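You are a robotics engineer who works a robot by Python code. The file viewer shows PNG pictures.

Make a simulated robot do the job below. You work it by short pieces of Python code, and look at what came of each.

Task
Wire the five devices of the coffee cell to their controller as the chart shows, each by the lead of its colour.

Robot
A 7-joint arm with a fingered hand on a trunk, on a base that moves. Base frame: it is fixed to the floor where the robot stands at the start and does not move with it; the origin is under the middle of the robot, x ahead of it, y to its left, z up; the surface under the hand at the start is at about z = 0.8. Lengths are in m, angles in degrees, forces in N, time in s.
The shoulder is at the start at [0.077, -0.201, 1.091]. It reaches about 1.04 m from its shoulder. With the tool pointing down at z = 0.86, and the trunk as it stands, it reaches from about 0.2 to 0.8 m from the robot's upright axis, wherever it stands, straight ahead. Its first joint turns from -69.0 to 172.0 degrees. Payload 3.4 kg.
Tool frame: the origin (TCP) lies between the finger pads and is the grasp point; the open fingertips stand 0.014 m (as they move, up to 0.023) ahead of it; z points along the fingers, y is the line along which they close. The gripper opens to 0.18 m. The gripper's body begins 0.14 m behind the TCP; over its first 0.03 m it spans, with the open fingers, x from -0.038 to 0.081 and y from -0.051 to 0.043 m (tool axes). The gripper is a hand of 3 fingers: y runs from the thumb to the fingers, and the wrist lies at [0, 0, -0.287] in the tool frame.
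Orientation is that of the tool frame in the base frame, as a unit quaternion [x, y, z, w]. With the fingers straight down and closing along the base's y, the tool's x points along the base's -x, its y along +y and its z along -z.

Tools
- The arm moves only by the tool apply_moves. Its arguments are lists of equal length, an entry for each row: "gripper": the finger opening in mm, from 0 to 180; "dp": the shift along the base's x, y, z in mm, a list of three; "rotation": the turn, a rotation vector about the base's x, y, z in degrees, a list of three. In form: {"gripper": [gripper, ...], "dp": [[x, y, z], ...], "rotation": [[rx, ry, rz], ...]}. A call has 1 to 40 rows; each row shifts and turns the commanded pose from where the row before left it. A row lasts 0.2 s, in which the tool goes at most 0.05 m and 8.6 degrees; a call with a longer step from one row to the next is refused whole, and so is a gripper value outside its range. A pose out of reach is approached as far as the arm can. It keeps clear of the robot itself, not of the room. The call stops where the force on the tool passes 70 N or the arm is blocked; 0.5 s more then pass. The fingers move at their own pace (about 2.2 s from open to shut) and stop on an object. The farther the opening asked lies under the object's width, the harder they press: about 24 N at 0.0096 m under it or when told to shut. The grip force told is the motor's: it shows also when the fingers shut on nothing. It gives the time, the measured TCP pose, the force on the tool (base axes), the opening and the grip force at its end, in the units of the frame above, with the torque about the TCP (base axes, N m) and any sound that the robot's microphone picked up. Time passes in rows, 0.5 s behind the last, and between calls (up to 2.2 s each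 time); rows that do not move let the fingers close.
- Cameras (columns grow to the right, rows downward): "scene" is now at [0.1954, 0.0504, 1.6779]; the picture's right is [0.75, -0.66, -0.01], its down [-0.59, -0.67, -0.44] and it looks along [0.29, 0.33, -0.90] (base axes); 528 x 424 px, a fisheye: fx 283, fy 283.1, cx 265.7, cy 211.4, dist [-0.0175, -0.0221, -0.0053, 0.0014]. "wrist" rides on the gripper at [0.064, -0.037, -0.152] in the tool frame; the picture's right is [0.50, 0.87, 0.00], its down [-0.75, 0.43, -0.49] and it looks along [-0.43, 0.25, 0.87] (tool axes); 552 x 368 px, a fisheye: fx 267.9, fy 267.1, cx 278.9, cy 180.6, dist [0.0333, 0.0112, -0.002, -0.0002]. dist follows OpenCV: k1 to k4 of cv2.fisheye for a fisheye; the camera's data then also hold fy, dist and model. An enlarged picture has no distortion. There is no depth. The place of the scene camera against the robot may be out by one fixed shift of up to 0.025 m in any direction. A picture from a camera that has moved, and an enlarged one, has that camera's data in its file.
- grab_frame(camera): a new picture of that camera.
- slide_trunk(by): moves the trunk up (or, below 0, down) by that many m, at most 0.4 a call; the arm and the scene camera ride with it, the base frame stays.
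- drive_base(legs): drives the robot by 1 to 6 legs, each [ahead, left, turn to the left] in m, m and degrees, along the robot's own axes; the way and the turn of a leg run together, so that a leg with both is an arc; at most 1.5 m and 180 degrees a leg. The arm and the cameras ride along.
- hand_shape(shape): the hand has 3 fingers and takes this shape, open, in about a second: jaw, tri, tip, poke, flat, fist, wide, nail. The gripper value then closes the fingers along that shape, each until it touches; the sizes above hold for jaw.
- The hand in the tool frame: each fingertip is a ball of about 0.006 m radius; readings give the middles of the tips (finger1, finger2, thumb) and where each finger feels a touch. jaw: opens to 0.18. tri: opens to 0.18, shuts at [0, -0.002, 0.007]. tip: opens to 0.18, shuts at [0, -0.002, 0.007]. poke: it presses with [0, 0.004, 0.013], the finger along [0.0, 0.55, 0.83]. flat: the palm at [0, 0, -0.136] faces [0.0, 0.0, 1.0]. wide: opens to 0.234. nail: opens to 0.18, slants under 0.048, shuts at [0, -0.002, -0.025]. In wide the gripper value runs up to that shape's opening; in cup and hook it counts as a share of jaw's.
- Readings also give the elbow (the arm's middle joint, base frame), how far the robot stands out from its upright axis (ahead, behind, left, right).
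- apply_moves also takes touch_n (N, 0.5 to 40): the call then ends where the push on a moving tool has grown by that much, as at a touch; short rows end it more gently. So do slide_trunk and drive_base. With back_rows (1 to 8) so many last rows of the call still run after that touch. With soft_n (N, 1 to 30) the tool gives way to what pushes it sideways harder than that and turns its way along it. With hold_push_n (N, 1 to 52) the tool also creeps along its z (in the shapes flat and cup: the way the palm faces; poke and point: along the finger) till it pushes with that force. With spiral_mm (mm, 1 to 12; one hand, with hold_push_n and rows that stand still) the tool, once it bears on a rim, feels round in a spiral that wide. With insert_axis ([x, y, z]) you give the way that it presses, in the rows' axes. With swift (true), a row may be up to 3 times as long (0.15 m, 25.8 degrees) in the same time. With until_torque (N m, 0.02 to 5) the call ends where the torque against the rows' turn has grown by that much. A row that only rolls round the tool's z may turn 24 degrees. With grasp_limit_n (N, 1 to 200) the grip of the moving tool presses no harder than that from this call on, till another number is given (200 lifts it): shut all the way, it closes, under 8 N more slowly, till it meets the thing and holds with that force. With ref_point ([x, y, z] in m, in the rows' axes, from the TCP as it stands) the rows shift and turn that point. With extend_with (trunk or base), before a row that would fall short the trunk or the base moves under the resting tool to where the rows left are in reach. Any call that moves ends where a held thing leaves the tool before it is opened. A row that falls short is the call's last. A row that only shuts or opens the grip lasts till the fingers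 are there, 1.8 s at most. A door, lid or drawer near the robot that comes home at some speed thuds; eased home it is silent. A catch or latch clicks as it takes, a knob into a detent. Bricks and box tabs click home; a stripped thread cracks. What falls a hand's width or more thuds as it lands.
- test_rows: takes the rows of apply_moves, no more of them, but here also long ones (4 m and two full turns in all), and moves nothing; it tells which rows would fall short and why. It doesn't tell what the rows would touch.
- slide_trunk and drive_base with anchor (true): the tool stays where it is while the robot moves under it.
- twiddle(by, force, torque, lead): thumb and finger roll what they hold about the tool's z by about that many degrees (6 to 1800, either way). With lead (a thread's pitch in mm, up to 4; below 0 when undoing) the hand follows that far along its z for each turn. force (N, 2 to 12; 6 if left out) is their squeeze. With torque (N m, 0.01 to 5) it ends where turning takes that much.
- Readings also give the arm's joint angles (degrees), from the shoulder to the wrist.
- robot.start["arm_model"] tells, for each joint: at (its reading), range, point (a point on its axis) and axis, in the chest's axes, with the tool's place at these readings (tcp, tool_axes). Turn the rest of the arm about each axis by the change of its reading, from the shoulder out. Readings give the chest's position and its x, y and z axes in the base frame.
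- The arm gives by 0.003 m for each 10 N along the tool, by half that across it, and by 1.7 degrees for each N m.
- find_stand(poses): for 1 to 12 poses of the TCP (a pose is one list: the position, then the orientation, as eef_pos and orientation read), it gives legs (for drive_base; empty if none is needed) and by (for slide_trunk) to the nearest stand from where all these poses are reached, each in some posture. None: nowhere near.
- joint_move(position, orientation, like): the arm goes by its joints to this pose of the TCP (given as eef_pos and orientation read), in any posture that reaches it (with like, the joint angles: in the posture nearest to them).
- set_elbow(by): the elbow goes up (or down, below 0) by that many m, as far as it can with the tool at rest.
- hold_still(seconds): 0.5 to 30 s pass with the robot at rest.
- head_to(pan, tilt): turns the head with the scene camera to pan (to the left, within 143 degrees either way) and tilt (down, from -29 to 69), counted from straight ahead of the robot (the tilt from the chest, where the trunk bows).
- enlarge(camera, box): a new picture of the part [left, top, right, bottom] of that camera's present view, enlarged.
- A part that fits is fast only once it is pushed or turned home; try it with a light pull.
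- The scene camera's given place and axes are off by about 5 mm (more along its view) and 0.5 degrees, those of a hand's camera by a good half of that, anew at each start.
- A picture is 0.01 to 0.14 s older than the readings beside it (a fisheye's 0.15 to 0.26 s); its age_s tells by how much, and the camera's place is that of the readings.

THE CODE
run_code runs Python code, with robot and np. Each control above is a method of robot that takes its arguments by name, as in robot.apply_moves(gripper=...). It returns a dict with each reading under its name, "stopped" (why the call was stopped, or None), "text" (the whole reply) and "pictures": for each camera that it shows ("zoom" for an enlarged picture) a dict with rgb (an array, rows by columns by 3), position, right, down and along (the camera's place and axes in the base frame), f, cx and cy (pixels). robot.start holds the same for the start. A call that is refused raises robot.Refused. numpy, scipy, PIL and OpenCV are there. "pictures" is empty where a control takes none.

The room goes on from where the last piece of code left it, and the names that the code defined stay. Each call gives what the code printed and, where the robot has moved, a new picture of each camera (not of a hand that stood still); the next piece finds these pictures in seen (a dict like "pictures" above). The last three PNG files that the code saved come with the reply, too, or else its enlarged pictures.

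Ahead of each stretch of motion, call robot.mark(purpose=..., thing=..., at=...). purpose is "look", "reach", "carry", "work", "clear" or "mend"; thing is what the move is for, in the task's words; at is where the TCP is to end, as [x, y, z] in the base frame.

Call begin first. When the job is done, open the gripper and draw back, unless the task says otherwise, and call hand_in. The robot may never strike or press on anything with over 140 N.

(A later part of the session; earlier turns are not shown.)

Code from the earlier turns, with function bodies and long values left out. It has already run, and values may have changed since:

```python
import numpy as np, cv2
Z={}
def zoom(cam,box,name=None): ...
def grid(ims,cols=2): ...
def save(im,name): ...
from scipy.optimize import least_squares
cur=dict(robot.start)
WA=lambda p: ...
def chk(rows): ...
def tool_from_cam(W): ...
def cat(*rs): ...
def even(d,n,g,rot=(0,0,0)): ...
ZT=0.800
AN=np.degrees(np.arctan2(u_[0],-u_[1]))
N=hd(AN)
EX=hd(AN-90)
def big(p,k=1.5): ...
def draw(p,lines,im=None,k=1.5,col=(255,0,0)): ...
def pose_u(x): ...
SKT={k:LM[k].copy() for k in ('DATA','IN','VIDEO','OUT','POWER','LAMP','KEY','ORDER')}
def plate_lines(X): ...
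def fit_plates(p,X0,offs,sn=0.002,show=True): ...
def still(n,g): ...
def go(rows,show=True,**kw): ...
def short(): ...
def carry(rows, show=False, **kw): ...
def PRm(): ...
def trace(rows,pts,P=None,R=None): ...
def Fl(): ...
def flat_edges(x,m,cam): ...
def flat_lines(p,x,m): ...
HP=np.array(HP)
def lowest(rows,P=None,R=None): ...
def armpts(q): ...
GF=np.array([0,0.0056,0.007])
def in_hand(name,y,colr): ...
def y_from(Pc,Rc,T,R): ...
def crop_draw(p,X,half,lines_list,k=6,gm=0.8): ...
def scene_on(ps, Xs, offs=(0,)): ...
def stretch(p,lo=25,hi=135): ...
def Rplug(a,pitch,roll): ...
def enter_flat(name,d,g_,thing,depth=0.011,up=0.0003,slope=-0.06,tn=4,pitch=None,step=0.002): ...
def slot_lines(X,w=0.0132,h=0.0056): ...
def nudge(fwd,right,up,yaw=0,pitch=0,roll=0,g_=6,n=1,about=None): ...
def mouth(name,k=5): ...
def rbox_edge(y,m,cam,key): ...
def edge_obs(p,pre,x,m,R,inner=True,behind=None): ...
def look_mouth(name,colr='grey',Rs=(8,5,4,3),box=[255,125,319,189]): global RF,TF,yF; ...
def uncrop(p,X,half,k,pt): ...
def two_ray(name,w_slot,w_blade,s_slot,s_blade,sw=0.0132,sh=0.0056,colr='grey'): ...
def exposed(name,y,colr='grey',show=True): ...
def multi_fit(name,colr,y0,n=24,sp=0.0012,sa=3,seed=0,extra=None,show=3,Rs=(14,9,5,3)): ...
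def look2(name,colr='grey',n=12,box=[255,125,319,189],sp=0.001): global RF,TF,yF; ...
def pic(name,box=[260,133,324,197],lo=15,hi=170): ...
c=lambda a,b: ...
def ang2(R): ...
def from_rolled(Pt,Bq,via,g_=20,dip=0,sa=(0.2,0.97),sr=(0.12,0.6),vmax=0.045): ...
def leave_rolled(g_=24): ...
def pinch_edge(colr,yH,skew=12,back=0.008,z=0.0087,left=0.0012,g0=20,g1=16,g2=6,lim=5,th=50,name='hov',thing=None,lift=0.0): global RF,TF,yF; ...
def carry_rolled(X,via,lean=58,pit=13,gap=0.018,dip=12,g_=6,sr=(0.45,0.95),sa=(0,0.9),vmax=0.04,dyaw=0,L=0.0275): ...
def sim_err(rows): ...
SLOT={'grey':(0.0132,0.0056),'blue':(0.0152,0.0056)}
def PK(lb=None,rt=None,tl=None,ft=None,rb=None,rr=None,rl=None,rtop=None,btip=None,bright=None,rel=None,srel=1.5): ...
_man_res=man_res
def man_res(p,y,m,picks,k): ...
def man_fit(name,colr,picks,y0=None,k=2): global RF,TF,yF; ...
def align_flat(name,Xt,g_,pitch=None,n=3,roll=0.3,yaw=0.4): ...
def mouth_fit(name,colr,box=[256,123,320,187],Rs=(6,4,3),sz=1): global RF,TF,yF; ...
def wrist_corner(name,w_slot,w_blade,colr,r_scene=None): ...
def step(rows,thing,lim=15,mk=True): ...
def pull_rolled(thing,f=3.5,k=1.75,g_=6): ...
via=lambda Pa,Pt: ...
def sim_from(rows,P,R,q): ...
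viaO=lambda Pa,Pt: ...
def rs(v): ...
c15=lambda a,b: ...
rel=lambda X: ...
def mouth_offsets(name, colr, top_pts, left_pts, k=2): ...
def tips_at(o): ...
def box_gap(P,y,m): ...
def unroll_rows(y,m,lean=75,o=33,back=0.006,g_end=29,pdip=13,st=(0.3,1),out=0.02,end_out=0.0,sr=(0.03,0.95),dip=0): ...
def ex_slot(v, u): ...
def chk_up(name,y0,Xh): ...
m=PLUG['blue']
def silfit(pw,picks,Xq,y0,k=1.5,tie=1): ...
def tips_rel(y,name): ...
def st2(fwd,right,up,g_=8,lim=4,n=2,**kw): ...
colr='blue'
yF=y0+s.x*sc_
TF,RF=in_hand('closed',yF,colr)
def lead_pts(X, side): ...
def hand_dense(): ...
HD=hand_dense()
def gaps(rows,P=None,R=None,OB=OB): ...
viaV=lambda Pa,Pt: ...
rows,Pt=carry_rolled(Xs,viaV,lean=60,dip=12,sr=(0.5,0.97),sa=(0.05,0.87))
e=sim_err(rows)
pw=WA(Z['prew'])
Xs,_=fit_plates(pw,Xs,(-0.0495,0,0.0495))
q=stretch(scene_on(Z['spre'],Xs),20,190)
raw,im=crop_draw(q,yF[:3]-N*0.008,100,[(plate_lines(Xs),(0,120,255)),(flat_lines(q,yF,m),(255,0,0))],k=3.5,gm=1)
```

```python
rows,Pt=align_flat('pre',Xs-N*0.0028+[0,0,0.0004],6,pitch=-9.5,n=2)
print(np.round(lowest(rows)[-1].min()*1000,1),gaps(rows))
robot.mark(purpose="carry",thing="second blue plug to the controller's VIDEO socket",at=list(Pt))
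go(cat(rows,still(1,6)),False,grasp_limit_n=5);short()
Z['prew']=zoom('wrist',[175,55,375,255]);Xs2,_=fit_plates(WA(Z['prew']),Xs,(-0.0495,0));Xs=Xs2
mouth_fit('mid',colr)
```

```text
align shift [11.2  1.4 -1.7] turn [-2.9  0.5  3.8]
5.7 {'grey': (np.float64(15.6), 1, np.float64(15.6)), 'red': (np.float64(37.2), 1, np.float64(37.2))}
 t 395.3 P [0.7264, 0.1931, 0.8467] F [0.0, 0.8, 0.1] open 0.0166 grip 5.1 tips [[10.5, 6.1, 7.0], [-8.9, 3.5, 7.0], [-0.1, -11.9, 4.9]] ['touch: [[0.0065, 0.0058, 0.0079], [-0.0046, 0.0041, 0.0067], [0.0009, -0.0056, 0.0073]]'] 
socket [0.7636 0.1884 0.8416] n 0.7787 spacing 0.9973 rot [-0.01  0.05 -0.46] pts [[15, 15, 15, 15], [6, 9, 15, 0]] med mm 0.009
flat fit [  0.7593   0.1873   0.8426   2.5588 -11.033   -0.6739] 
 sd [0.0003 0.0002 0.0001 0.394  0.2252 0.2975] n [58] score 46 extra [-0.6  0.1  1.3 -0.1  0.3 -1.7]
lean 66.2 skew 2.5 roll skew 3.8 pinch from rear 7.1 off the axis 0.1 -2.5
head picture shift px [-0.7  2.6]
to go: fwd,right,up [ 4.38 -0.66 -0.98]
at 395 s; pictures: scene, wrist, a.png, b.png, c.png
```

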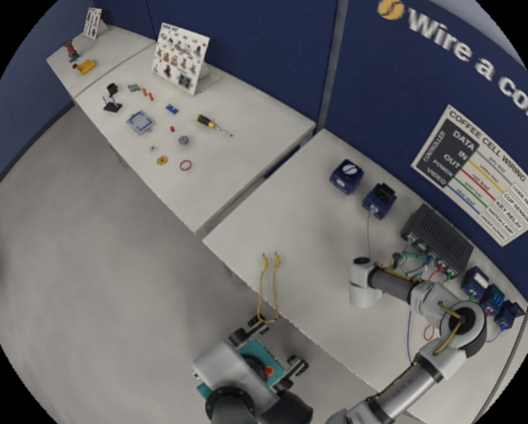

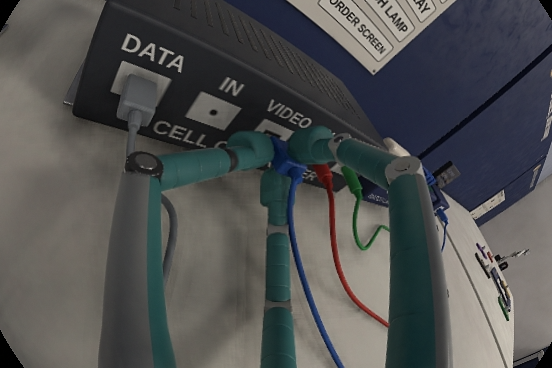

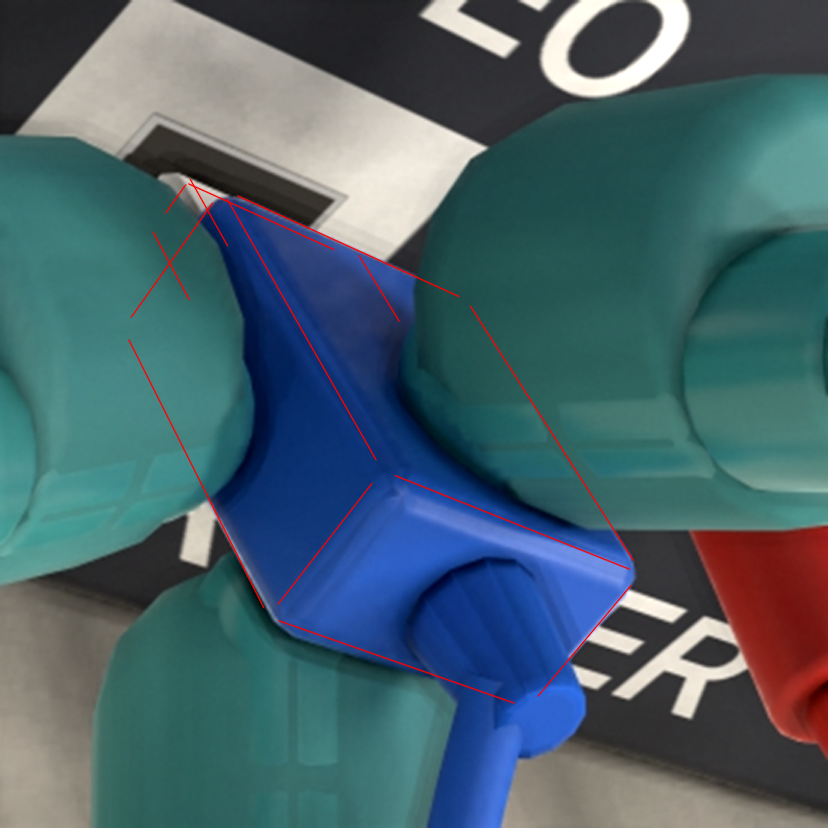

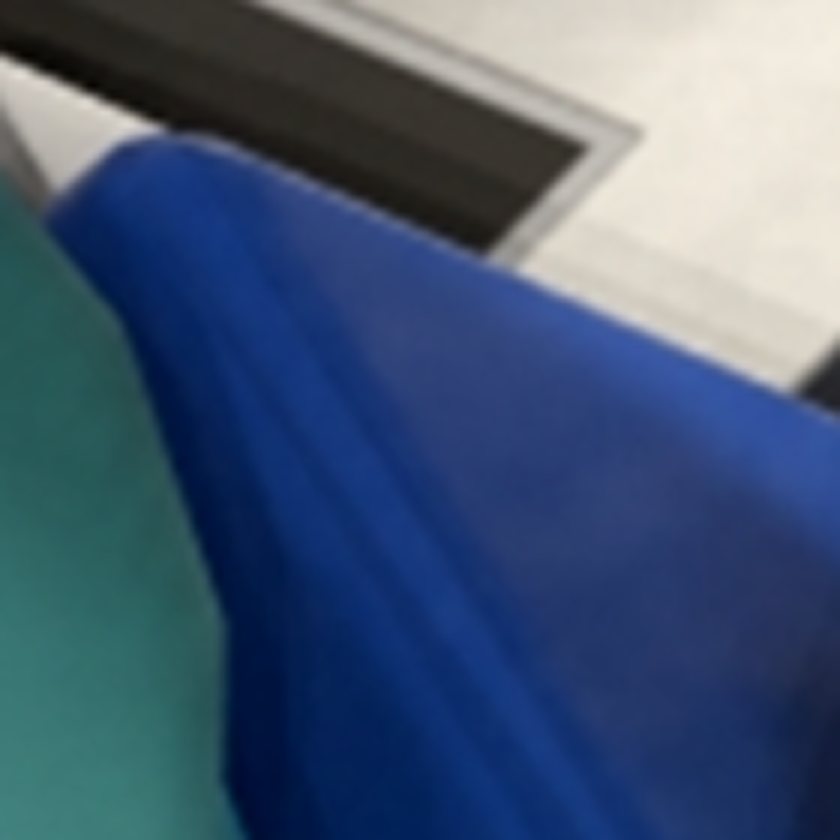

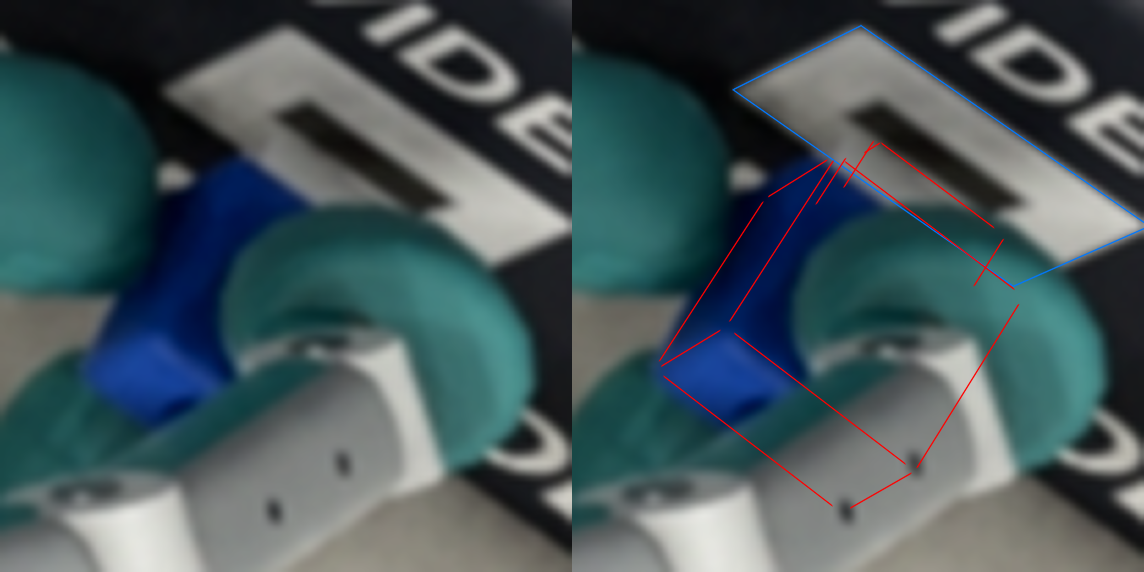

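```python
cen=yF[:3]-N*0.014
qs=scene_on(Z['smid'],Xs)
print([ (e[3],e[2]) for e in flat_edges(yF,m,np.array(qs['position'])) if e[4]==0])
pkW=PK(lb=[(220,510),(268,608)],rt=[(622,535),(632,560)],tl=[(260,265),(390,475)],ft=[(250,202),(405,273)],rb=[(305,638),(430,675)],rr=[(626,592),(570,652)],rl=[(375,515),(295,608)],rtop=[(410,500),(610,572)],btip=[(182,175),(215,191)],rel=[(540,717)])
def joint_fit(name,pkW,kW,qs,pkS,y0,ws=1.0):
    global yF,TF,RF
    p=WA(Z[name]);sc=np.array([.001]*3+[1]*3)
    f=lambda v:np.r_[man_res(p,y0+v*sc,m,pkW,kW),ws*_man_res(qs,y0+v*sc,m,pkS,1)] if pkS else man_res(p,y0+v*sc,m,pkW,kW)
    s=least_squares(f,np.zeros(6),bounds=(-12,12),loss='soft_l1');yF=y0+s.x*sc;print(np.round(yF,4),np.round(s.fun,1),'sd',np.round(np.sqrt(np.diag(np.linalg.inv(s.jac.T@s.jac))),2))
    TF,RF=in_hand(name,yF,colr);d=Xs-yF[:3];print('to go: fwd,right,up',np.round([d@N*1000,d@EX*1000,d[2]*1000],2),'yaw err',round(yF[3]-AN,1),'pitch',round(yF[4],1),'roll',round(yF[5],1))
    return d
y0=yF.copy()
joint_fit('mid',pkW,1.5,qs,None,y0)
un=lambda pts:[uncrop(qs,cen,52,5.5,p_) for p_ in pts]
pkS=[((1,1,1),un([(258,166),(303,202)]),0.7),((0,1,-1),un([(165,220),(105,325)]),1.0),((1,-1,-1),un([(95,392),(140,422)]),1.0)]
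d=joint_fit('mid',pkW,1.5,qs,pkS,y0)
q=stretch(WA(Z['mid']),15,190);save(draw(q,flat_lines(q,yF,m)+slot_lines(Xs,*SLOT[colr]),k=1.5),'a.png')
q=stretch(qs,10,150);raw,im=crop_draw(q,cen,52,[(plate_lines(Xs),(0,120,255)),(flat_lines(q,yF,m),(255,0,0))],k=7,gm=0.8);save(np.hstack([raw,im]),'c.png')
```

```text
head picture shift px [-0.7  2.6]
[((0, 1, 1), False), ((0, 1, -1), True), ((0, -1, 1), True), ((1, 1, 1), True), ((1, 1, -1), False), ((1, -1, -1), True), ((2, 1, 1), True), ((2, -1, 1), False), ((2, -1, -1), True)]
[  0.7597   0.1886   0.8424   6.9515 -10.2778   0.7892] [ 4.1 -1.4  5.3 -0.1 -0.2 -0.2  2.  -2.1 -0.9  0.3  0.3 -2.4 -0.1 -1.  -2.2 -2.1 -1.1  0.  -0.3  1. ] sd [0.78 0.92 0.42 0.56 0.31 0.59]
lean 61.9 skew 3.6 roll skew 4.3 pinch from rear 6.6 off the axis 1.0 -2.0
to go: fwd,right,up [ 3.82  0.65 -0.77] yaw err 1.2 pitch -10.3 roll 0.8
[  0.7587   0.1897   0.8429   7.2147 -10.6213   1.3209] [ 6.  -0.5  5.2 -0.5  0.1 -0.8  1.  -1.8 -0.8  1.2  0.2 -2.4  0.2 -0.7 -2.8 -2.3 -0.4  0.1 -0.3  0.7 -1.7 -2.7  0.9 -0.4 -0.7 -0.4] sd [0.37 0.45 0.21 0.44 0.2  0.43]
lean 61.6 skew 3.2 roll skew 4.7 pinch from rear 7.5 off the axis -0.1 -2.5
to go: fwd,right,up [ 4.69  1.83 -1.28] yaw err 1.4 pitch -10.6 roll 1.3
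at 395 s; pictures: a.png, c.png
```

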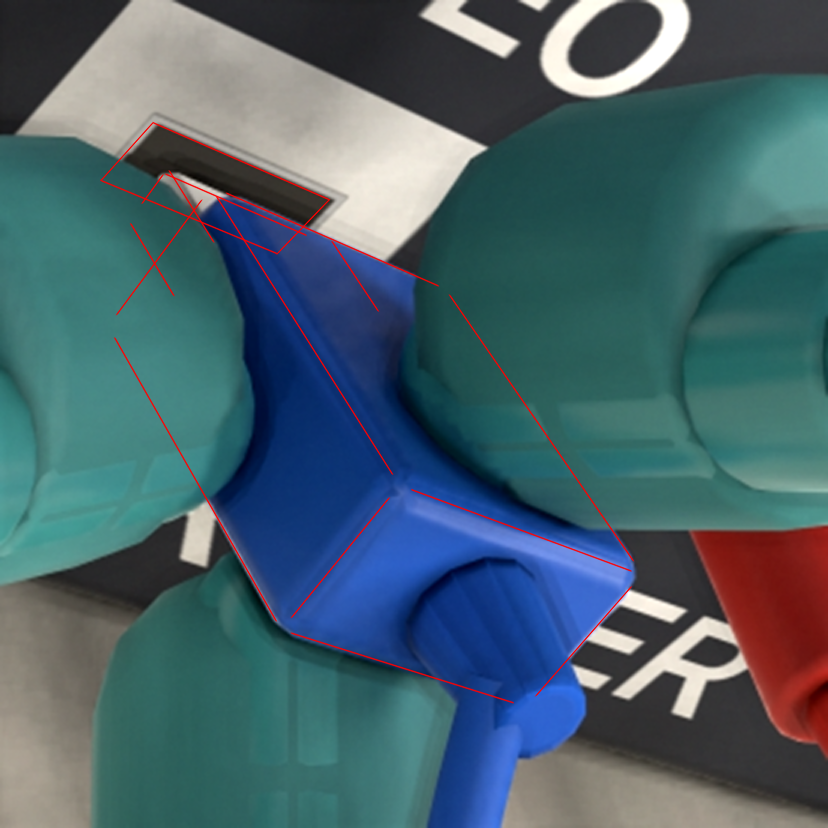

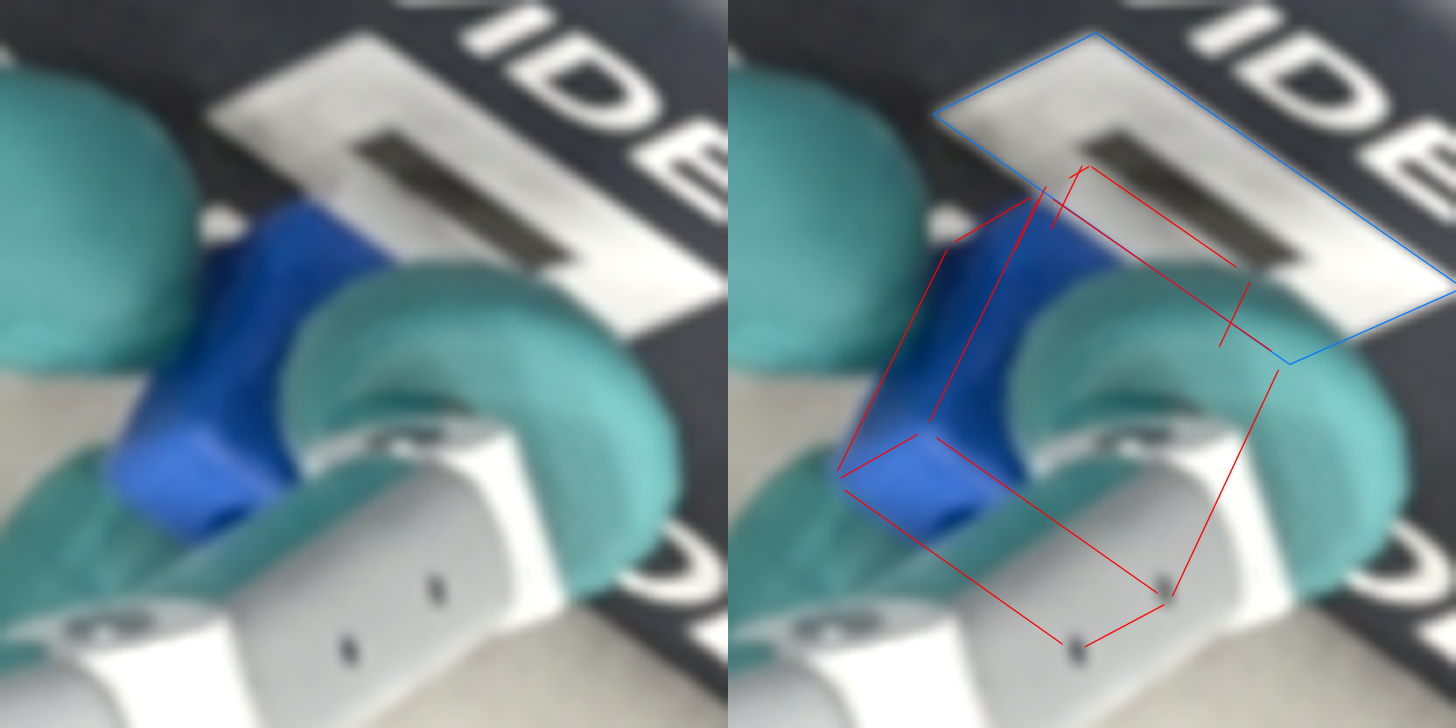

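```python
thing="blue plug into the controller's VIDEO socket"
d=N*0.0044+EX*0.0015+np.array([0,0,-0.0011])
enter_flat('mid',d,6,thing,depth=0.009,up=0.0001,slope=-0.08,tn=3)
pic('in1',[256,123,320,187])
```

```text
lowest at the end 4.8
 t 397.2 P [0.7348, 0.192, 0.8443] F [-1.4, 0.7, -0.1] open 0.0143 grip 4.8 tips [[11.5, 4.8, 6.6], [-8.6, 2.5, 6.6], [0.4, -9.6, 4.6]] ['touch: [[0.007, 0.0054, 0.0069], [-0.005, 0.0031, 0.0068], [0.0004, -0.0057, 0.0069]]'] stopped in row 6: the force on the tool changed by as much as was asked; the commanded pose now lies on the row's line, as far along as the tool got
travel 7.9 depth by travel 3.5 F [-1.3 -0.8 -0.1] []
at 397 s; pictures: scene, wrist, a.png, c.png
```

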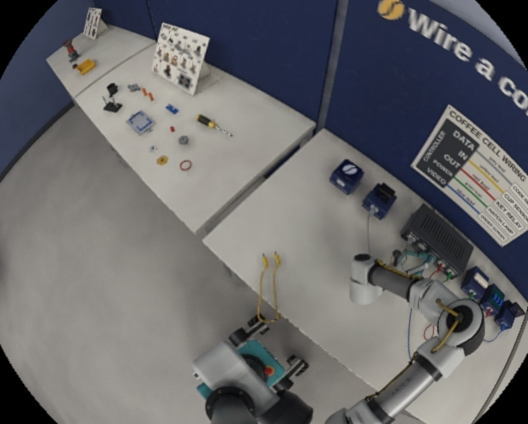

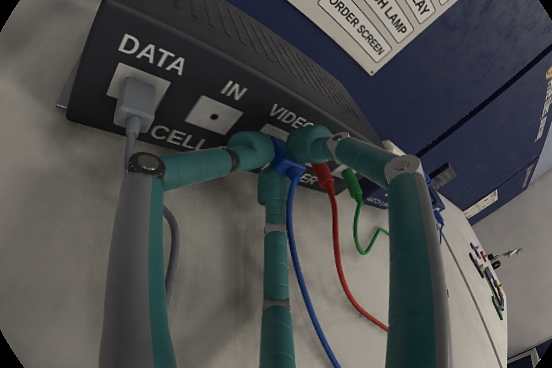

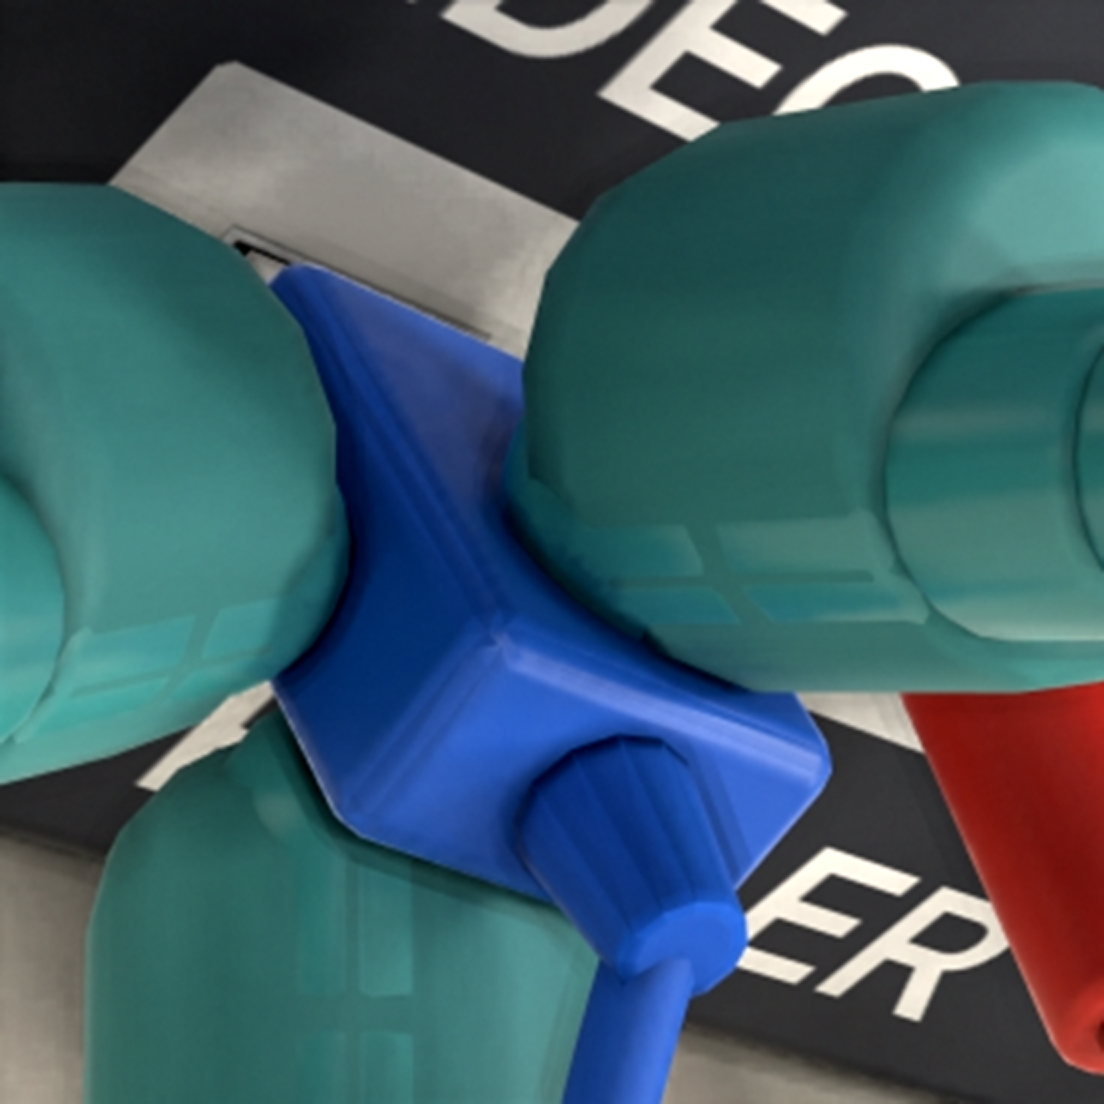

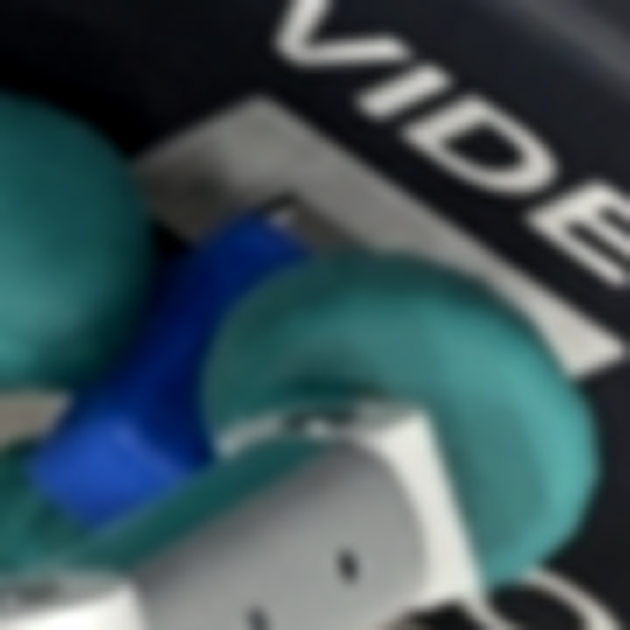

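```python
Z['prew']=zoom('wrist',[175,55,375,255]);Xs,_=fit_plates(WA(Z['prew']),Xs,(-0.0495,0))
def slot_fit(name,pk,k=2,y0=None,show=True):
    global yF,TF,RF
    p=WA(Z[name]);sc=np.array([.001]*3+[1]*3);y0=y_from(*tool_from_cam(Z[name]),TF,RF) if y0 is None else y0
    def f(v):
        y=y0+v*sc;u=pose_u(y)[0];t=((Xs-y[:3])@N)/(u@N);c_=y[:3]+u*t-Xs
        return np.r_[man_res(p,y,m,pk,k),c_@EX/0.0003,c_[2]/0.0004]
    s=least_squares(f,np.zeros(6),bounds=(-14,14));s=least_squares(f,s.x,bounds=(-14,14),loss='soft_l1');yF=y0+s.x*sc;print(np.round(yF,4),np.round(s.fun,1))
    TF,RF=in_hand(name,yF,colr);print('depth',round((yF[:3]-Xs)@N*1000,1),'yaw err',round(yF[3]-AN,1),'pitch',round(yF[4],1),'roll',round(yF[5],1))
    Pc,Rc=tool_from_cam(Z[name]);print('hand',np.round(ang2(Rc),1),'lowest',np.round((((Pc+Rc.apply(HP[:,:3]))[:,2]-HP[:,3]-ZT).min())*1000,1))
    q=stretch(p,15,170);save(draw(q,flat_lines(q,yF,m)+slot_lines(Xs,*SLOT[colr]),k=1.5),'a.png')
slot_fit('in1',PK(lb=[(278,694),(335,808)],rt=[(798,698),(822,738)],tl=[(330,345),(487,610)],ft=[(325,271),(515,356)],rb=[(375,842),(535,900)],rr=[(820,792),(742,884)],rl=[(480,660),(365,795)],rtop=[(530,650),(800,765)],rel=[(683,947)]))
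```

```text
socket [0.7642 0.1886 0.8414] n 0.7793 spacing 0.9976 rot [-0.03  0.07 -0.51] pts [[15, 15, 15, 15], [0, 3, 12, 0]] med mm 0.01
[  0.7661   0.1884   0.8412   2.8183 -10.6977  -1.1604] [ 1.9  0.8  1.  -0.2 -0.2  0.4 -0.3  0.2 -0.7 -3.3 -0.5 -0.1 -0.2 -1.4 -0.5 -2.2  1.7  1.5  1.   0.4]
lean 64.7 skew 2.9 roll skew 4.2 pinch from rear 7.8 off the axis -1.0 -2.4
depth 1.9 yaw err -3.0 pitch -10.7 roll -1.2
hand [  5.8  61.5 -94.7  13.9] lowest 4.8
at 397 s; pictures: a.png
```

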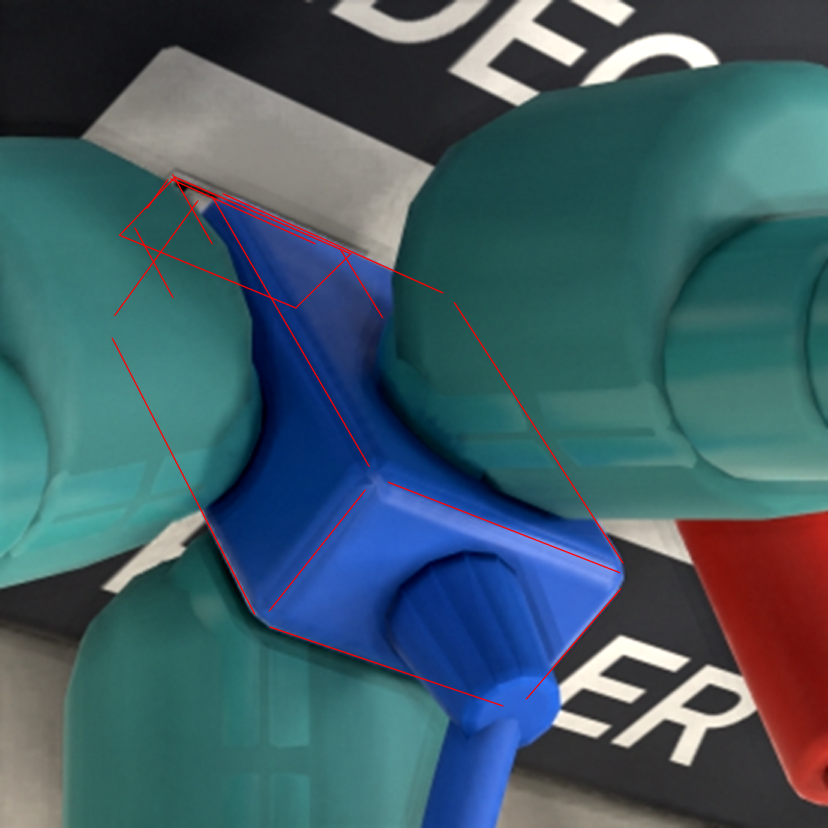

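```python
rows=cat(nudge(4,1.2,-3.2,yaw=1.0,pitch=-1.5,roll=0.5,n=2,about=GF),still(2,6));print(np.round(lowest(rows)[-1].min()*1000,1),gaps(rows))
step(rows,thing,lim=12)
Z['prew']=zoom('wrist',[175,55,375,255]);Xs,_=fit_plates(WA(Z['prew']),Xs,(-0.0495,0))
pic('in2',[256,123,320,187])
```

```text
4.0 {'grey': (np.float64(8.4), 1, np.float64(8.4)), 'red': (np.float64(33.3), 1, np.float64(33.3))}
 t 398.1 P [0.7368, 0.1926, 0.8428] F [-6.0, 2.0, 1.6] open 0.0136 grip 12.4 tips [[10.7, 5.2, 6.1], [-8.6, 2.5, 6.6], [-1.5, -8.1, 4.9]] ['mean force: [-5.14, 1.31, 1.73]', 'touch: [[0.0069, 0.0051, 0.007], [-0.0053, 0.0021, 0.0056], [-0.0002, -0.0052, 0.0061]]'] 
moved [ 2.2  0.4 -1.7] F fwd,right,up [-5.  -1.8  1.7] []
socket [0.7656 0.188  0.8412] n 0.7807 spacing 0.9981 rot [-0.05  0.06 -0.47] pts [[15, 15, 15, 15], [0, 1, 9, 0]] med mm 0.01
at 398 s; pictures: scene, wrist, a.png, c.png
```

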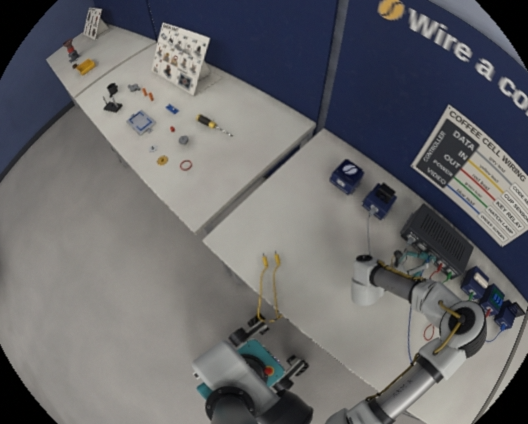

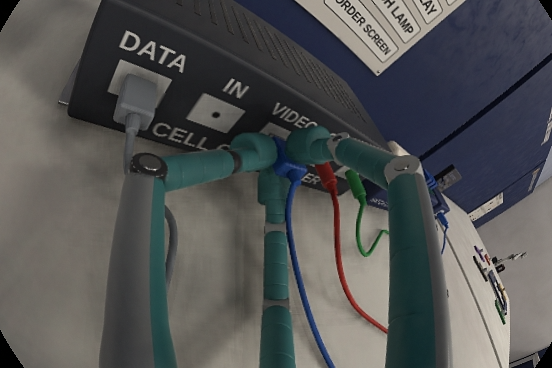

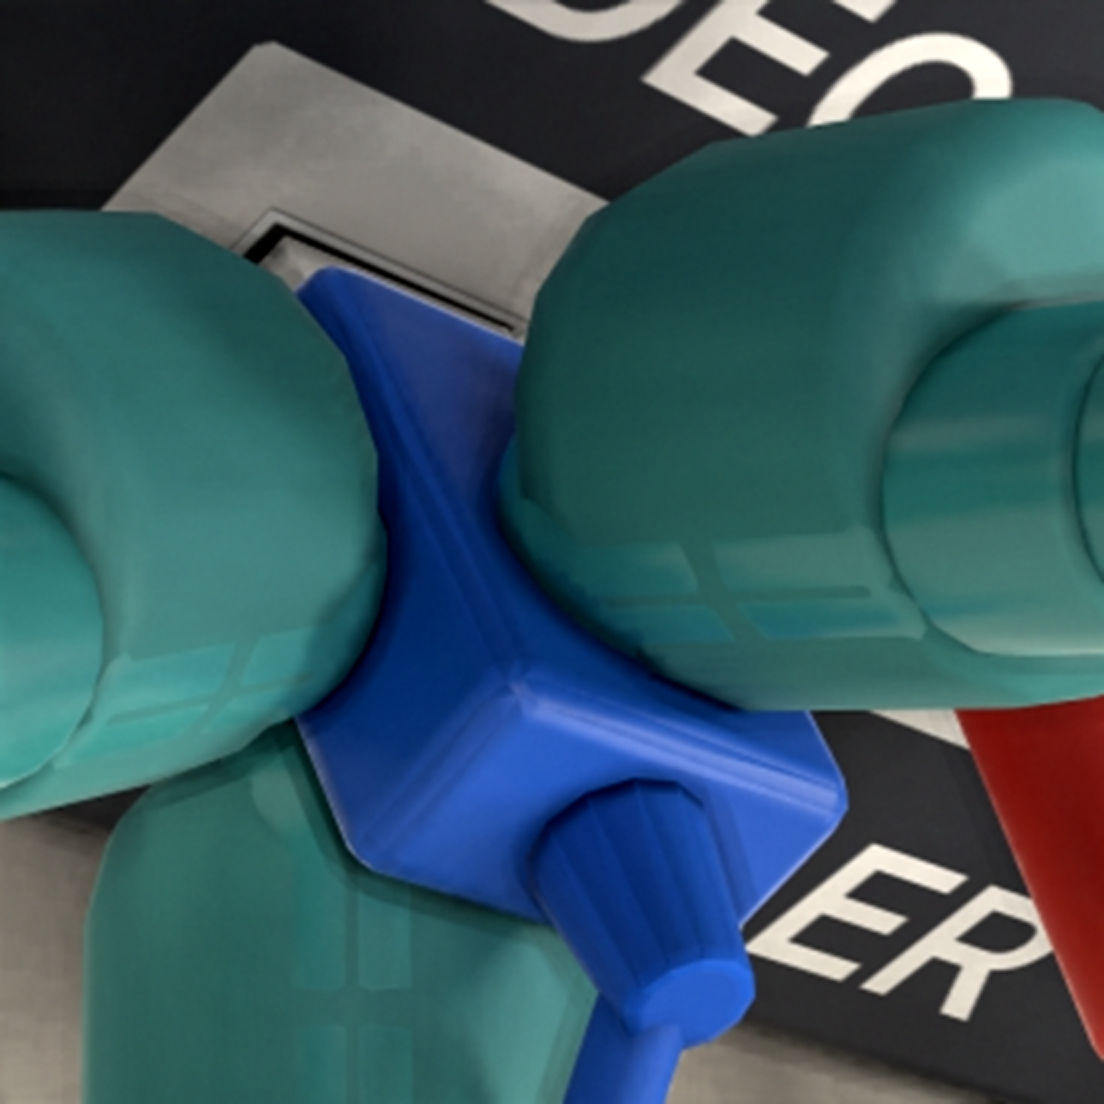

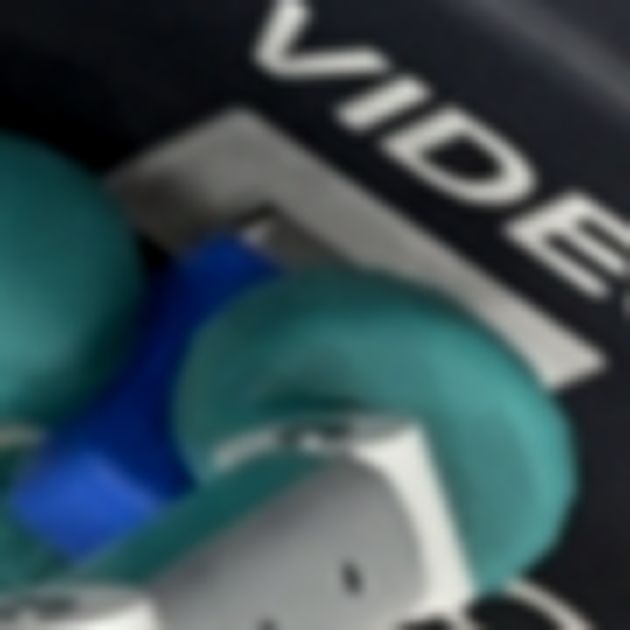

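```python
slot_fit('in2',PK(lb=[(299,724),(350,843)],rt=[(812,717),(840,772)],tl=[(370,370),(505,655)],ft=[(350,273),(515,343)],rb=[(385,876),(535,917)],rr=[(838,826),(745,921)],rl=[(500,695),(375,835)],rtop=[(545,695),(815,795)],rel=[(695,1003)]))
Z['m']=zoom('wrist',[262,128,294,160]);q=stretch(WA(Z['m']),15,190);save(grid([big(q,1.4),draw(q,flat_lines(q,yF,m)+slot_lines(Xs,*SLOT[colr]),k=1.4)]),'b.png')
```

```text
[ 0.7679  0.1878  0.8407  5.2393 -7.6099 -0.9977] [ 1.   0.3  0.9 -0.5  1.2  0.1 -0.7 -0.4 -1.5  1.7  0.3 -0.8 -1.6 -1.8 -0.1 -1.   0.6 -0.5  1.2 -0.7]
lean 63.7 skew 7.2 roll skew 3.6 pinch from rear 8.7 off the axis -0.3 -2.3
depth 2.2 yaw err -0.5 pitch -7.6 roll -1.0
hand [  5.8  62.6 -94.4  14.9] lowest 4.4
at 398 s; pictures: a.png, b.png
```

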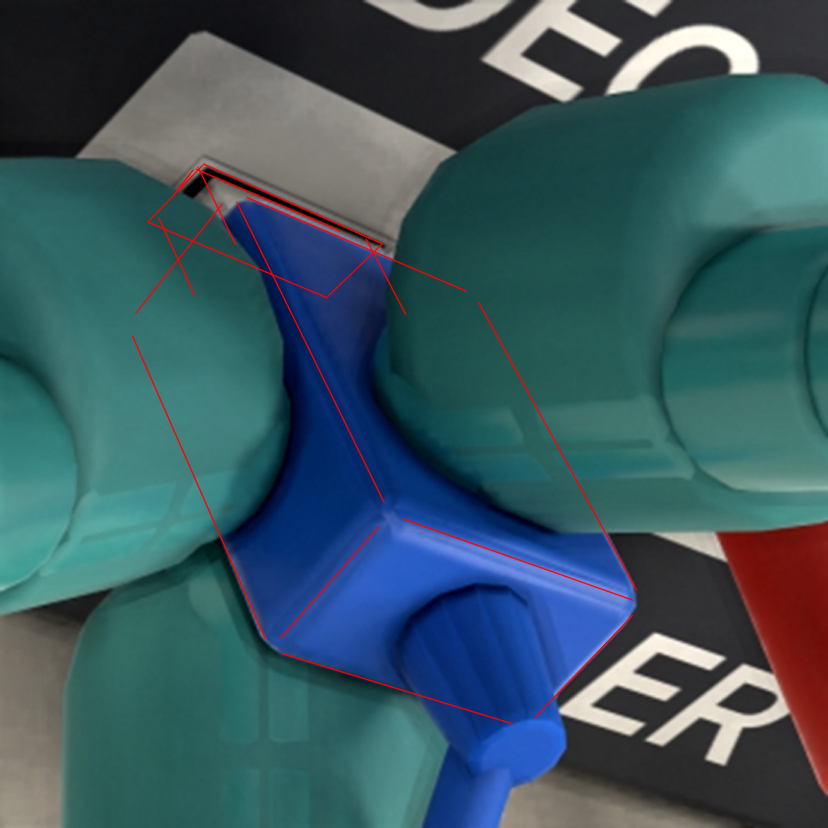

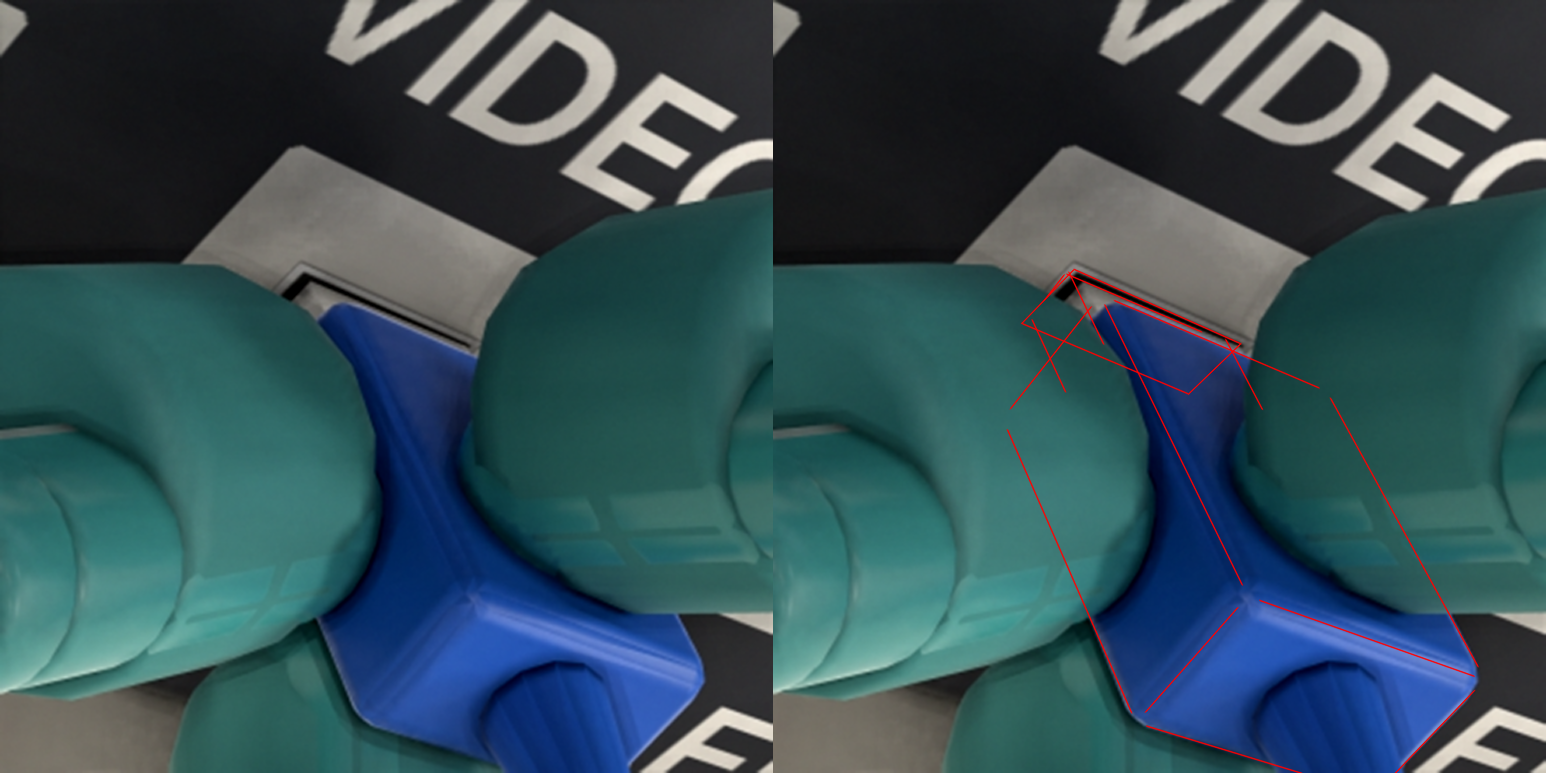

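```python
rows=cat(nudge(5,-0.4,-4.0,yaw=0.5,pitch=-1.3,n=2,about=GF),still(2,6));print(np.round(lowest(rows)[-1].min()*1000,1),gaps(rows))
step(rows,thing,lim=14,mk=False)
Z['prew']=zoom('wrist',[175,55,375,255]);Xs,_=fit_plates(WA(Z['prew']),Xs,(-0.0495,0))
pic('in3',[256,123,320,187])
```

```text
2.6 {'grey': (np.float64(5.1), 1, np.float64(5.1)), 'red': (np.float64(34.2), 0, np.float64(34.5))}
 t 399.0 P [0.7395, 0.1948, 0.8391] F [-10.9, 2.6, 5.3] open 0.0135 grip 13.6 tips [[9.5, 6.6, 5.7], [-8.9, -1.6, 6.4], [0.7, -5.9, 3.4]] ['mean force: [-11.07, 2.86, 4.28]', 'touch: [[0.0057, 0.007, 0.007], [-0.0068, 0.0001, 0.0046], [-0.0003, -0.0037, 0.0045]]'] 
moved [ 2.8 -1.7 -3.2] F fwd,right,up [-10.7  -4.    4.3] []
socket [0.7656 0.1882 0.8417] n 0.7806 spacing 0.9975 rot [-0.04  0.12 -0.41] pts [[15, 15, 15, 15], [0, 4, 11, 0]] med mm 0.009
at 399 s; pictures: scene, wrist, a.png, c.png
```

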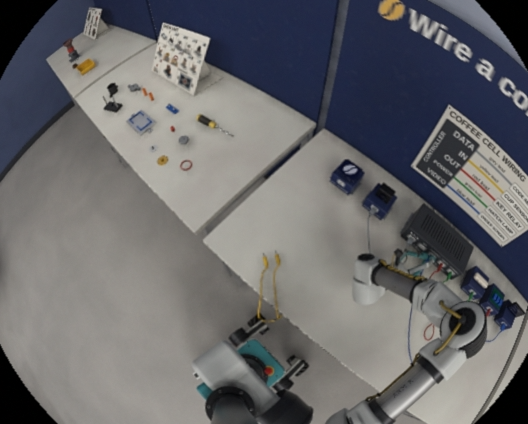

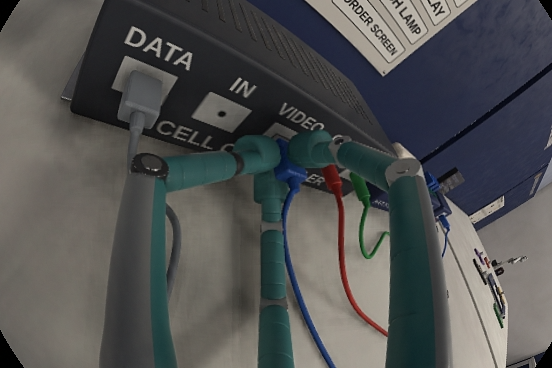

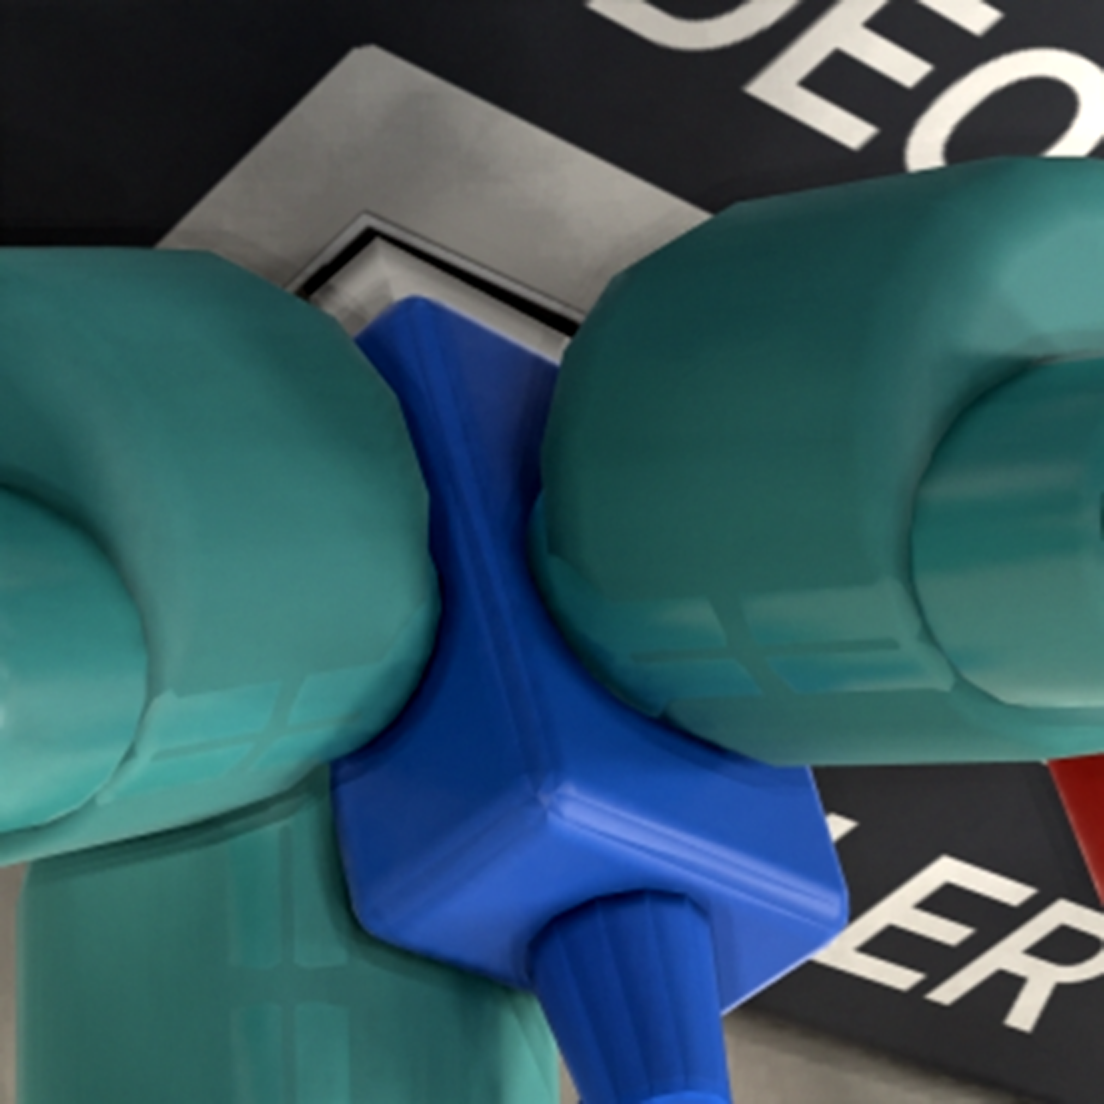

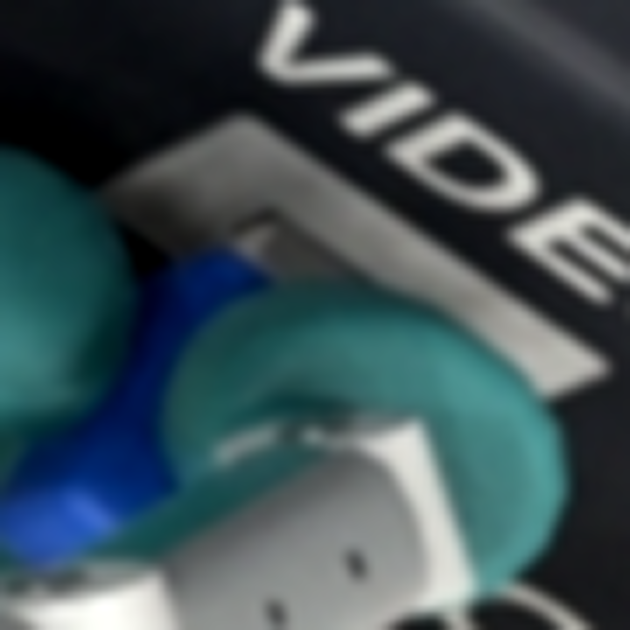

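```python
slot_fit('in3',PK(lb=[(334,780),(352,900)],rt=[(811,772),(843,880)],tl=[(450,420),(535,765)],ft=[(437,302),(555,360)],rb=[(385,941),(522,990)],rr=[(835,936),(728,1008)],rl=[(525,810),(385,905)],rtop=[(575,808),(815,908)]))
print(cur['moment'])
Z['m']=zoom('wrist',[262,128,294,160]);q=stretch(WA(Z['m']),15,190);save(grid([big(q,1.4),draw(q,flat_lines(q,yF,m)+slot_lines(Xs,*SLOT[colr]),k=1.4)]),'b.png')
```

```text
[0.7685 0.1882 0.8412 6.213  1.3146 2.5975] [ 8.1 -0.2  1.5 -0.6  2.7 -0.4 -1.6 -0.1  0.1 -0.4 -0.3 -0.5 -0.2 -1.5  0.  -0.6  0.9 -1.5]
lean 64.0 skew 17.5 roll skew 7.2 pinch from rear 10.7 off the axis 1.2 -1.2
depth 2.9 yaw err 0.4 pitch 1.3 roll 2.6
hand [  5.8  62.9 -94.9  16.2] lowest 3.7
[-0.11, -0.11, -0.04]
at 399 s; pictures: a.png, b.png
```

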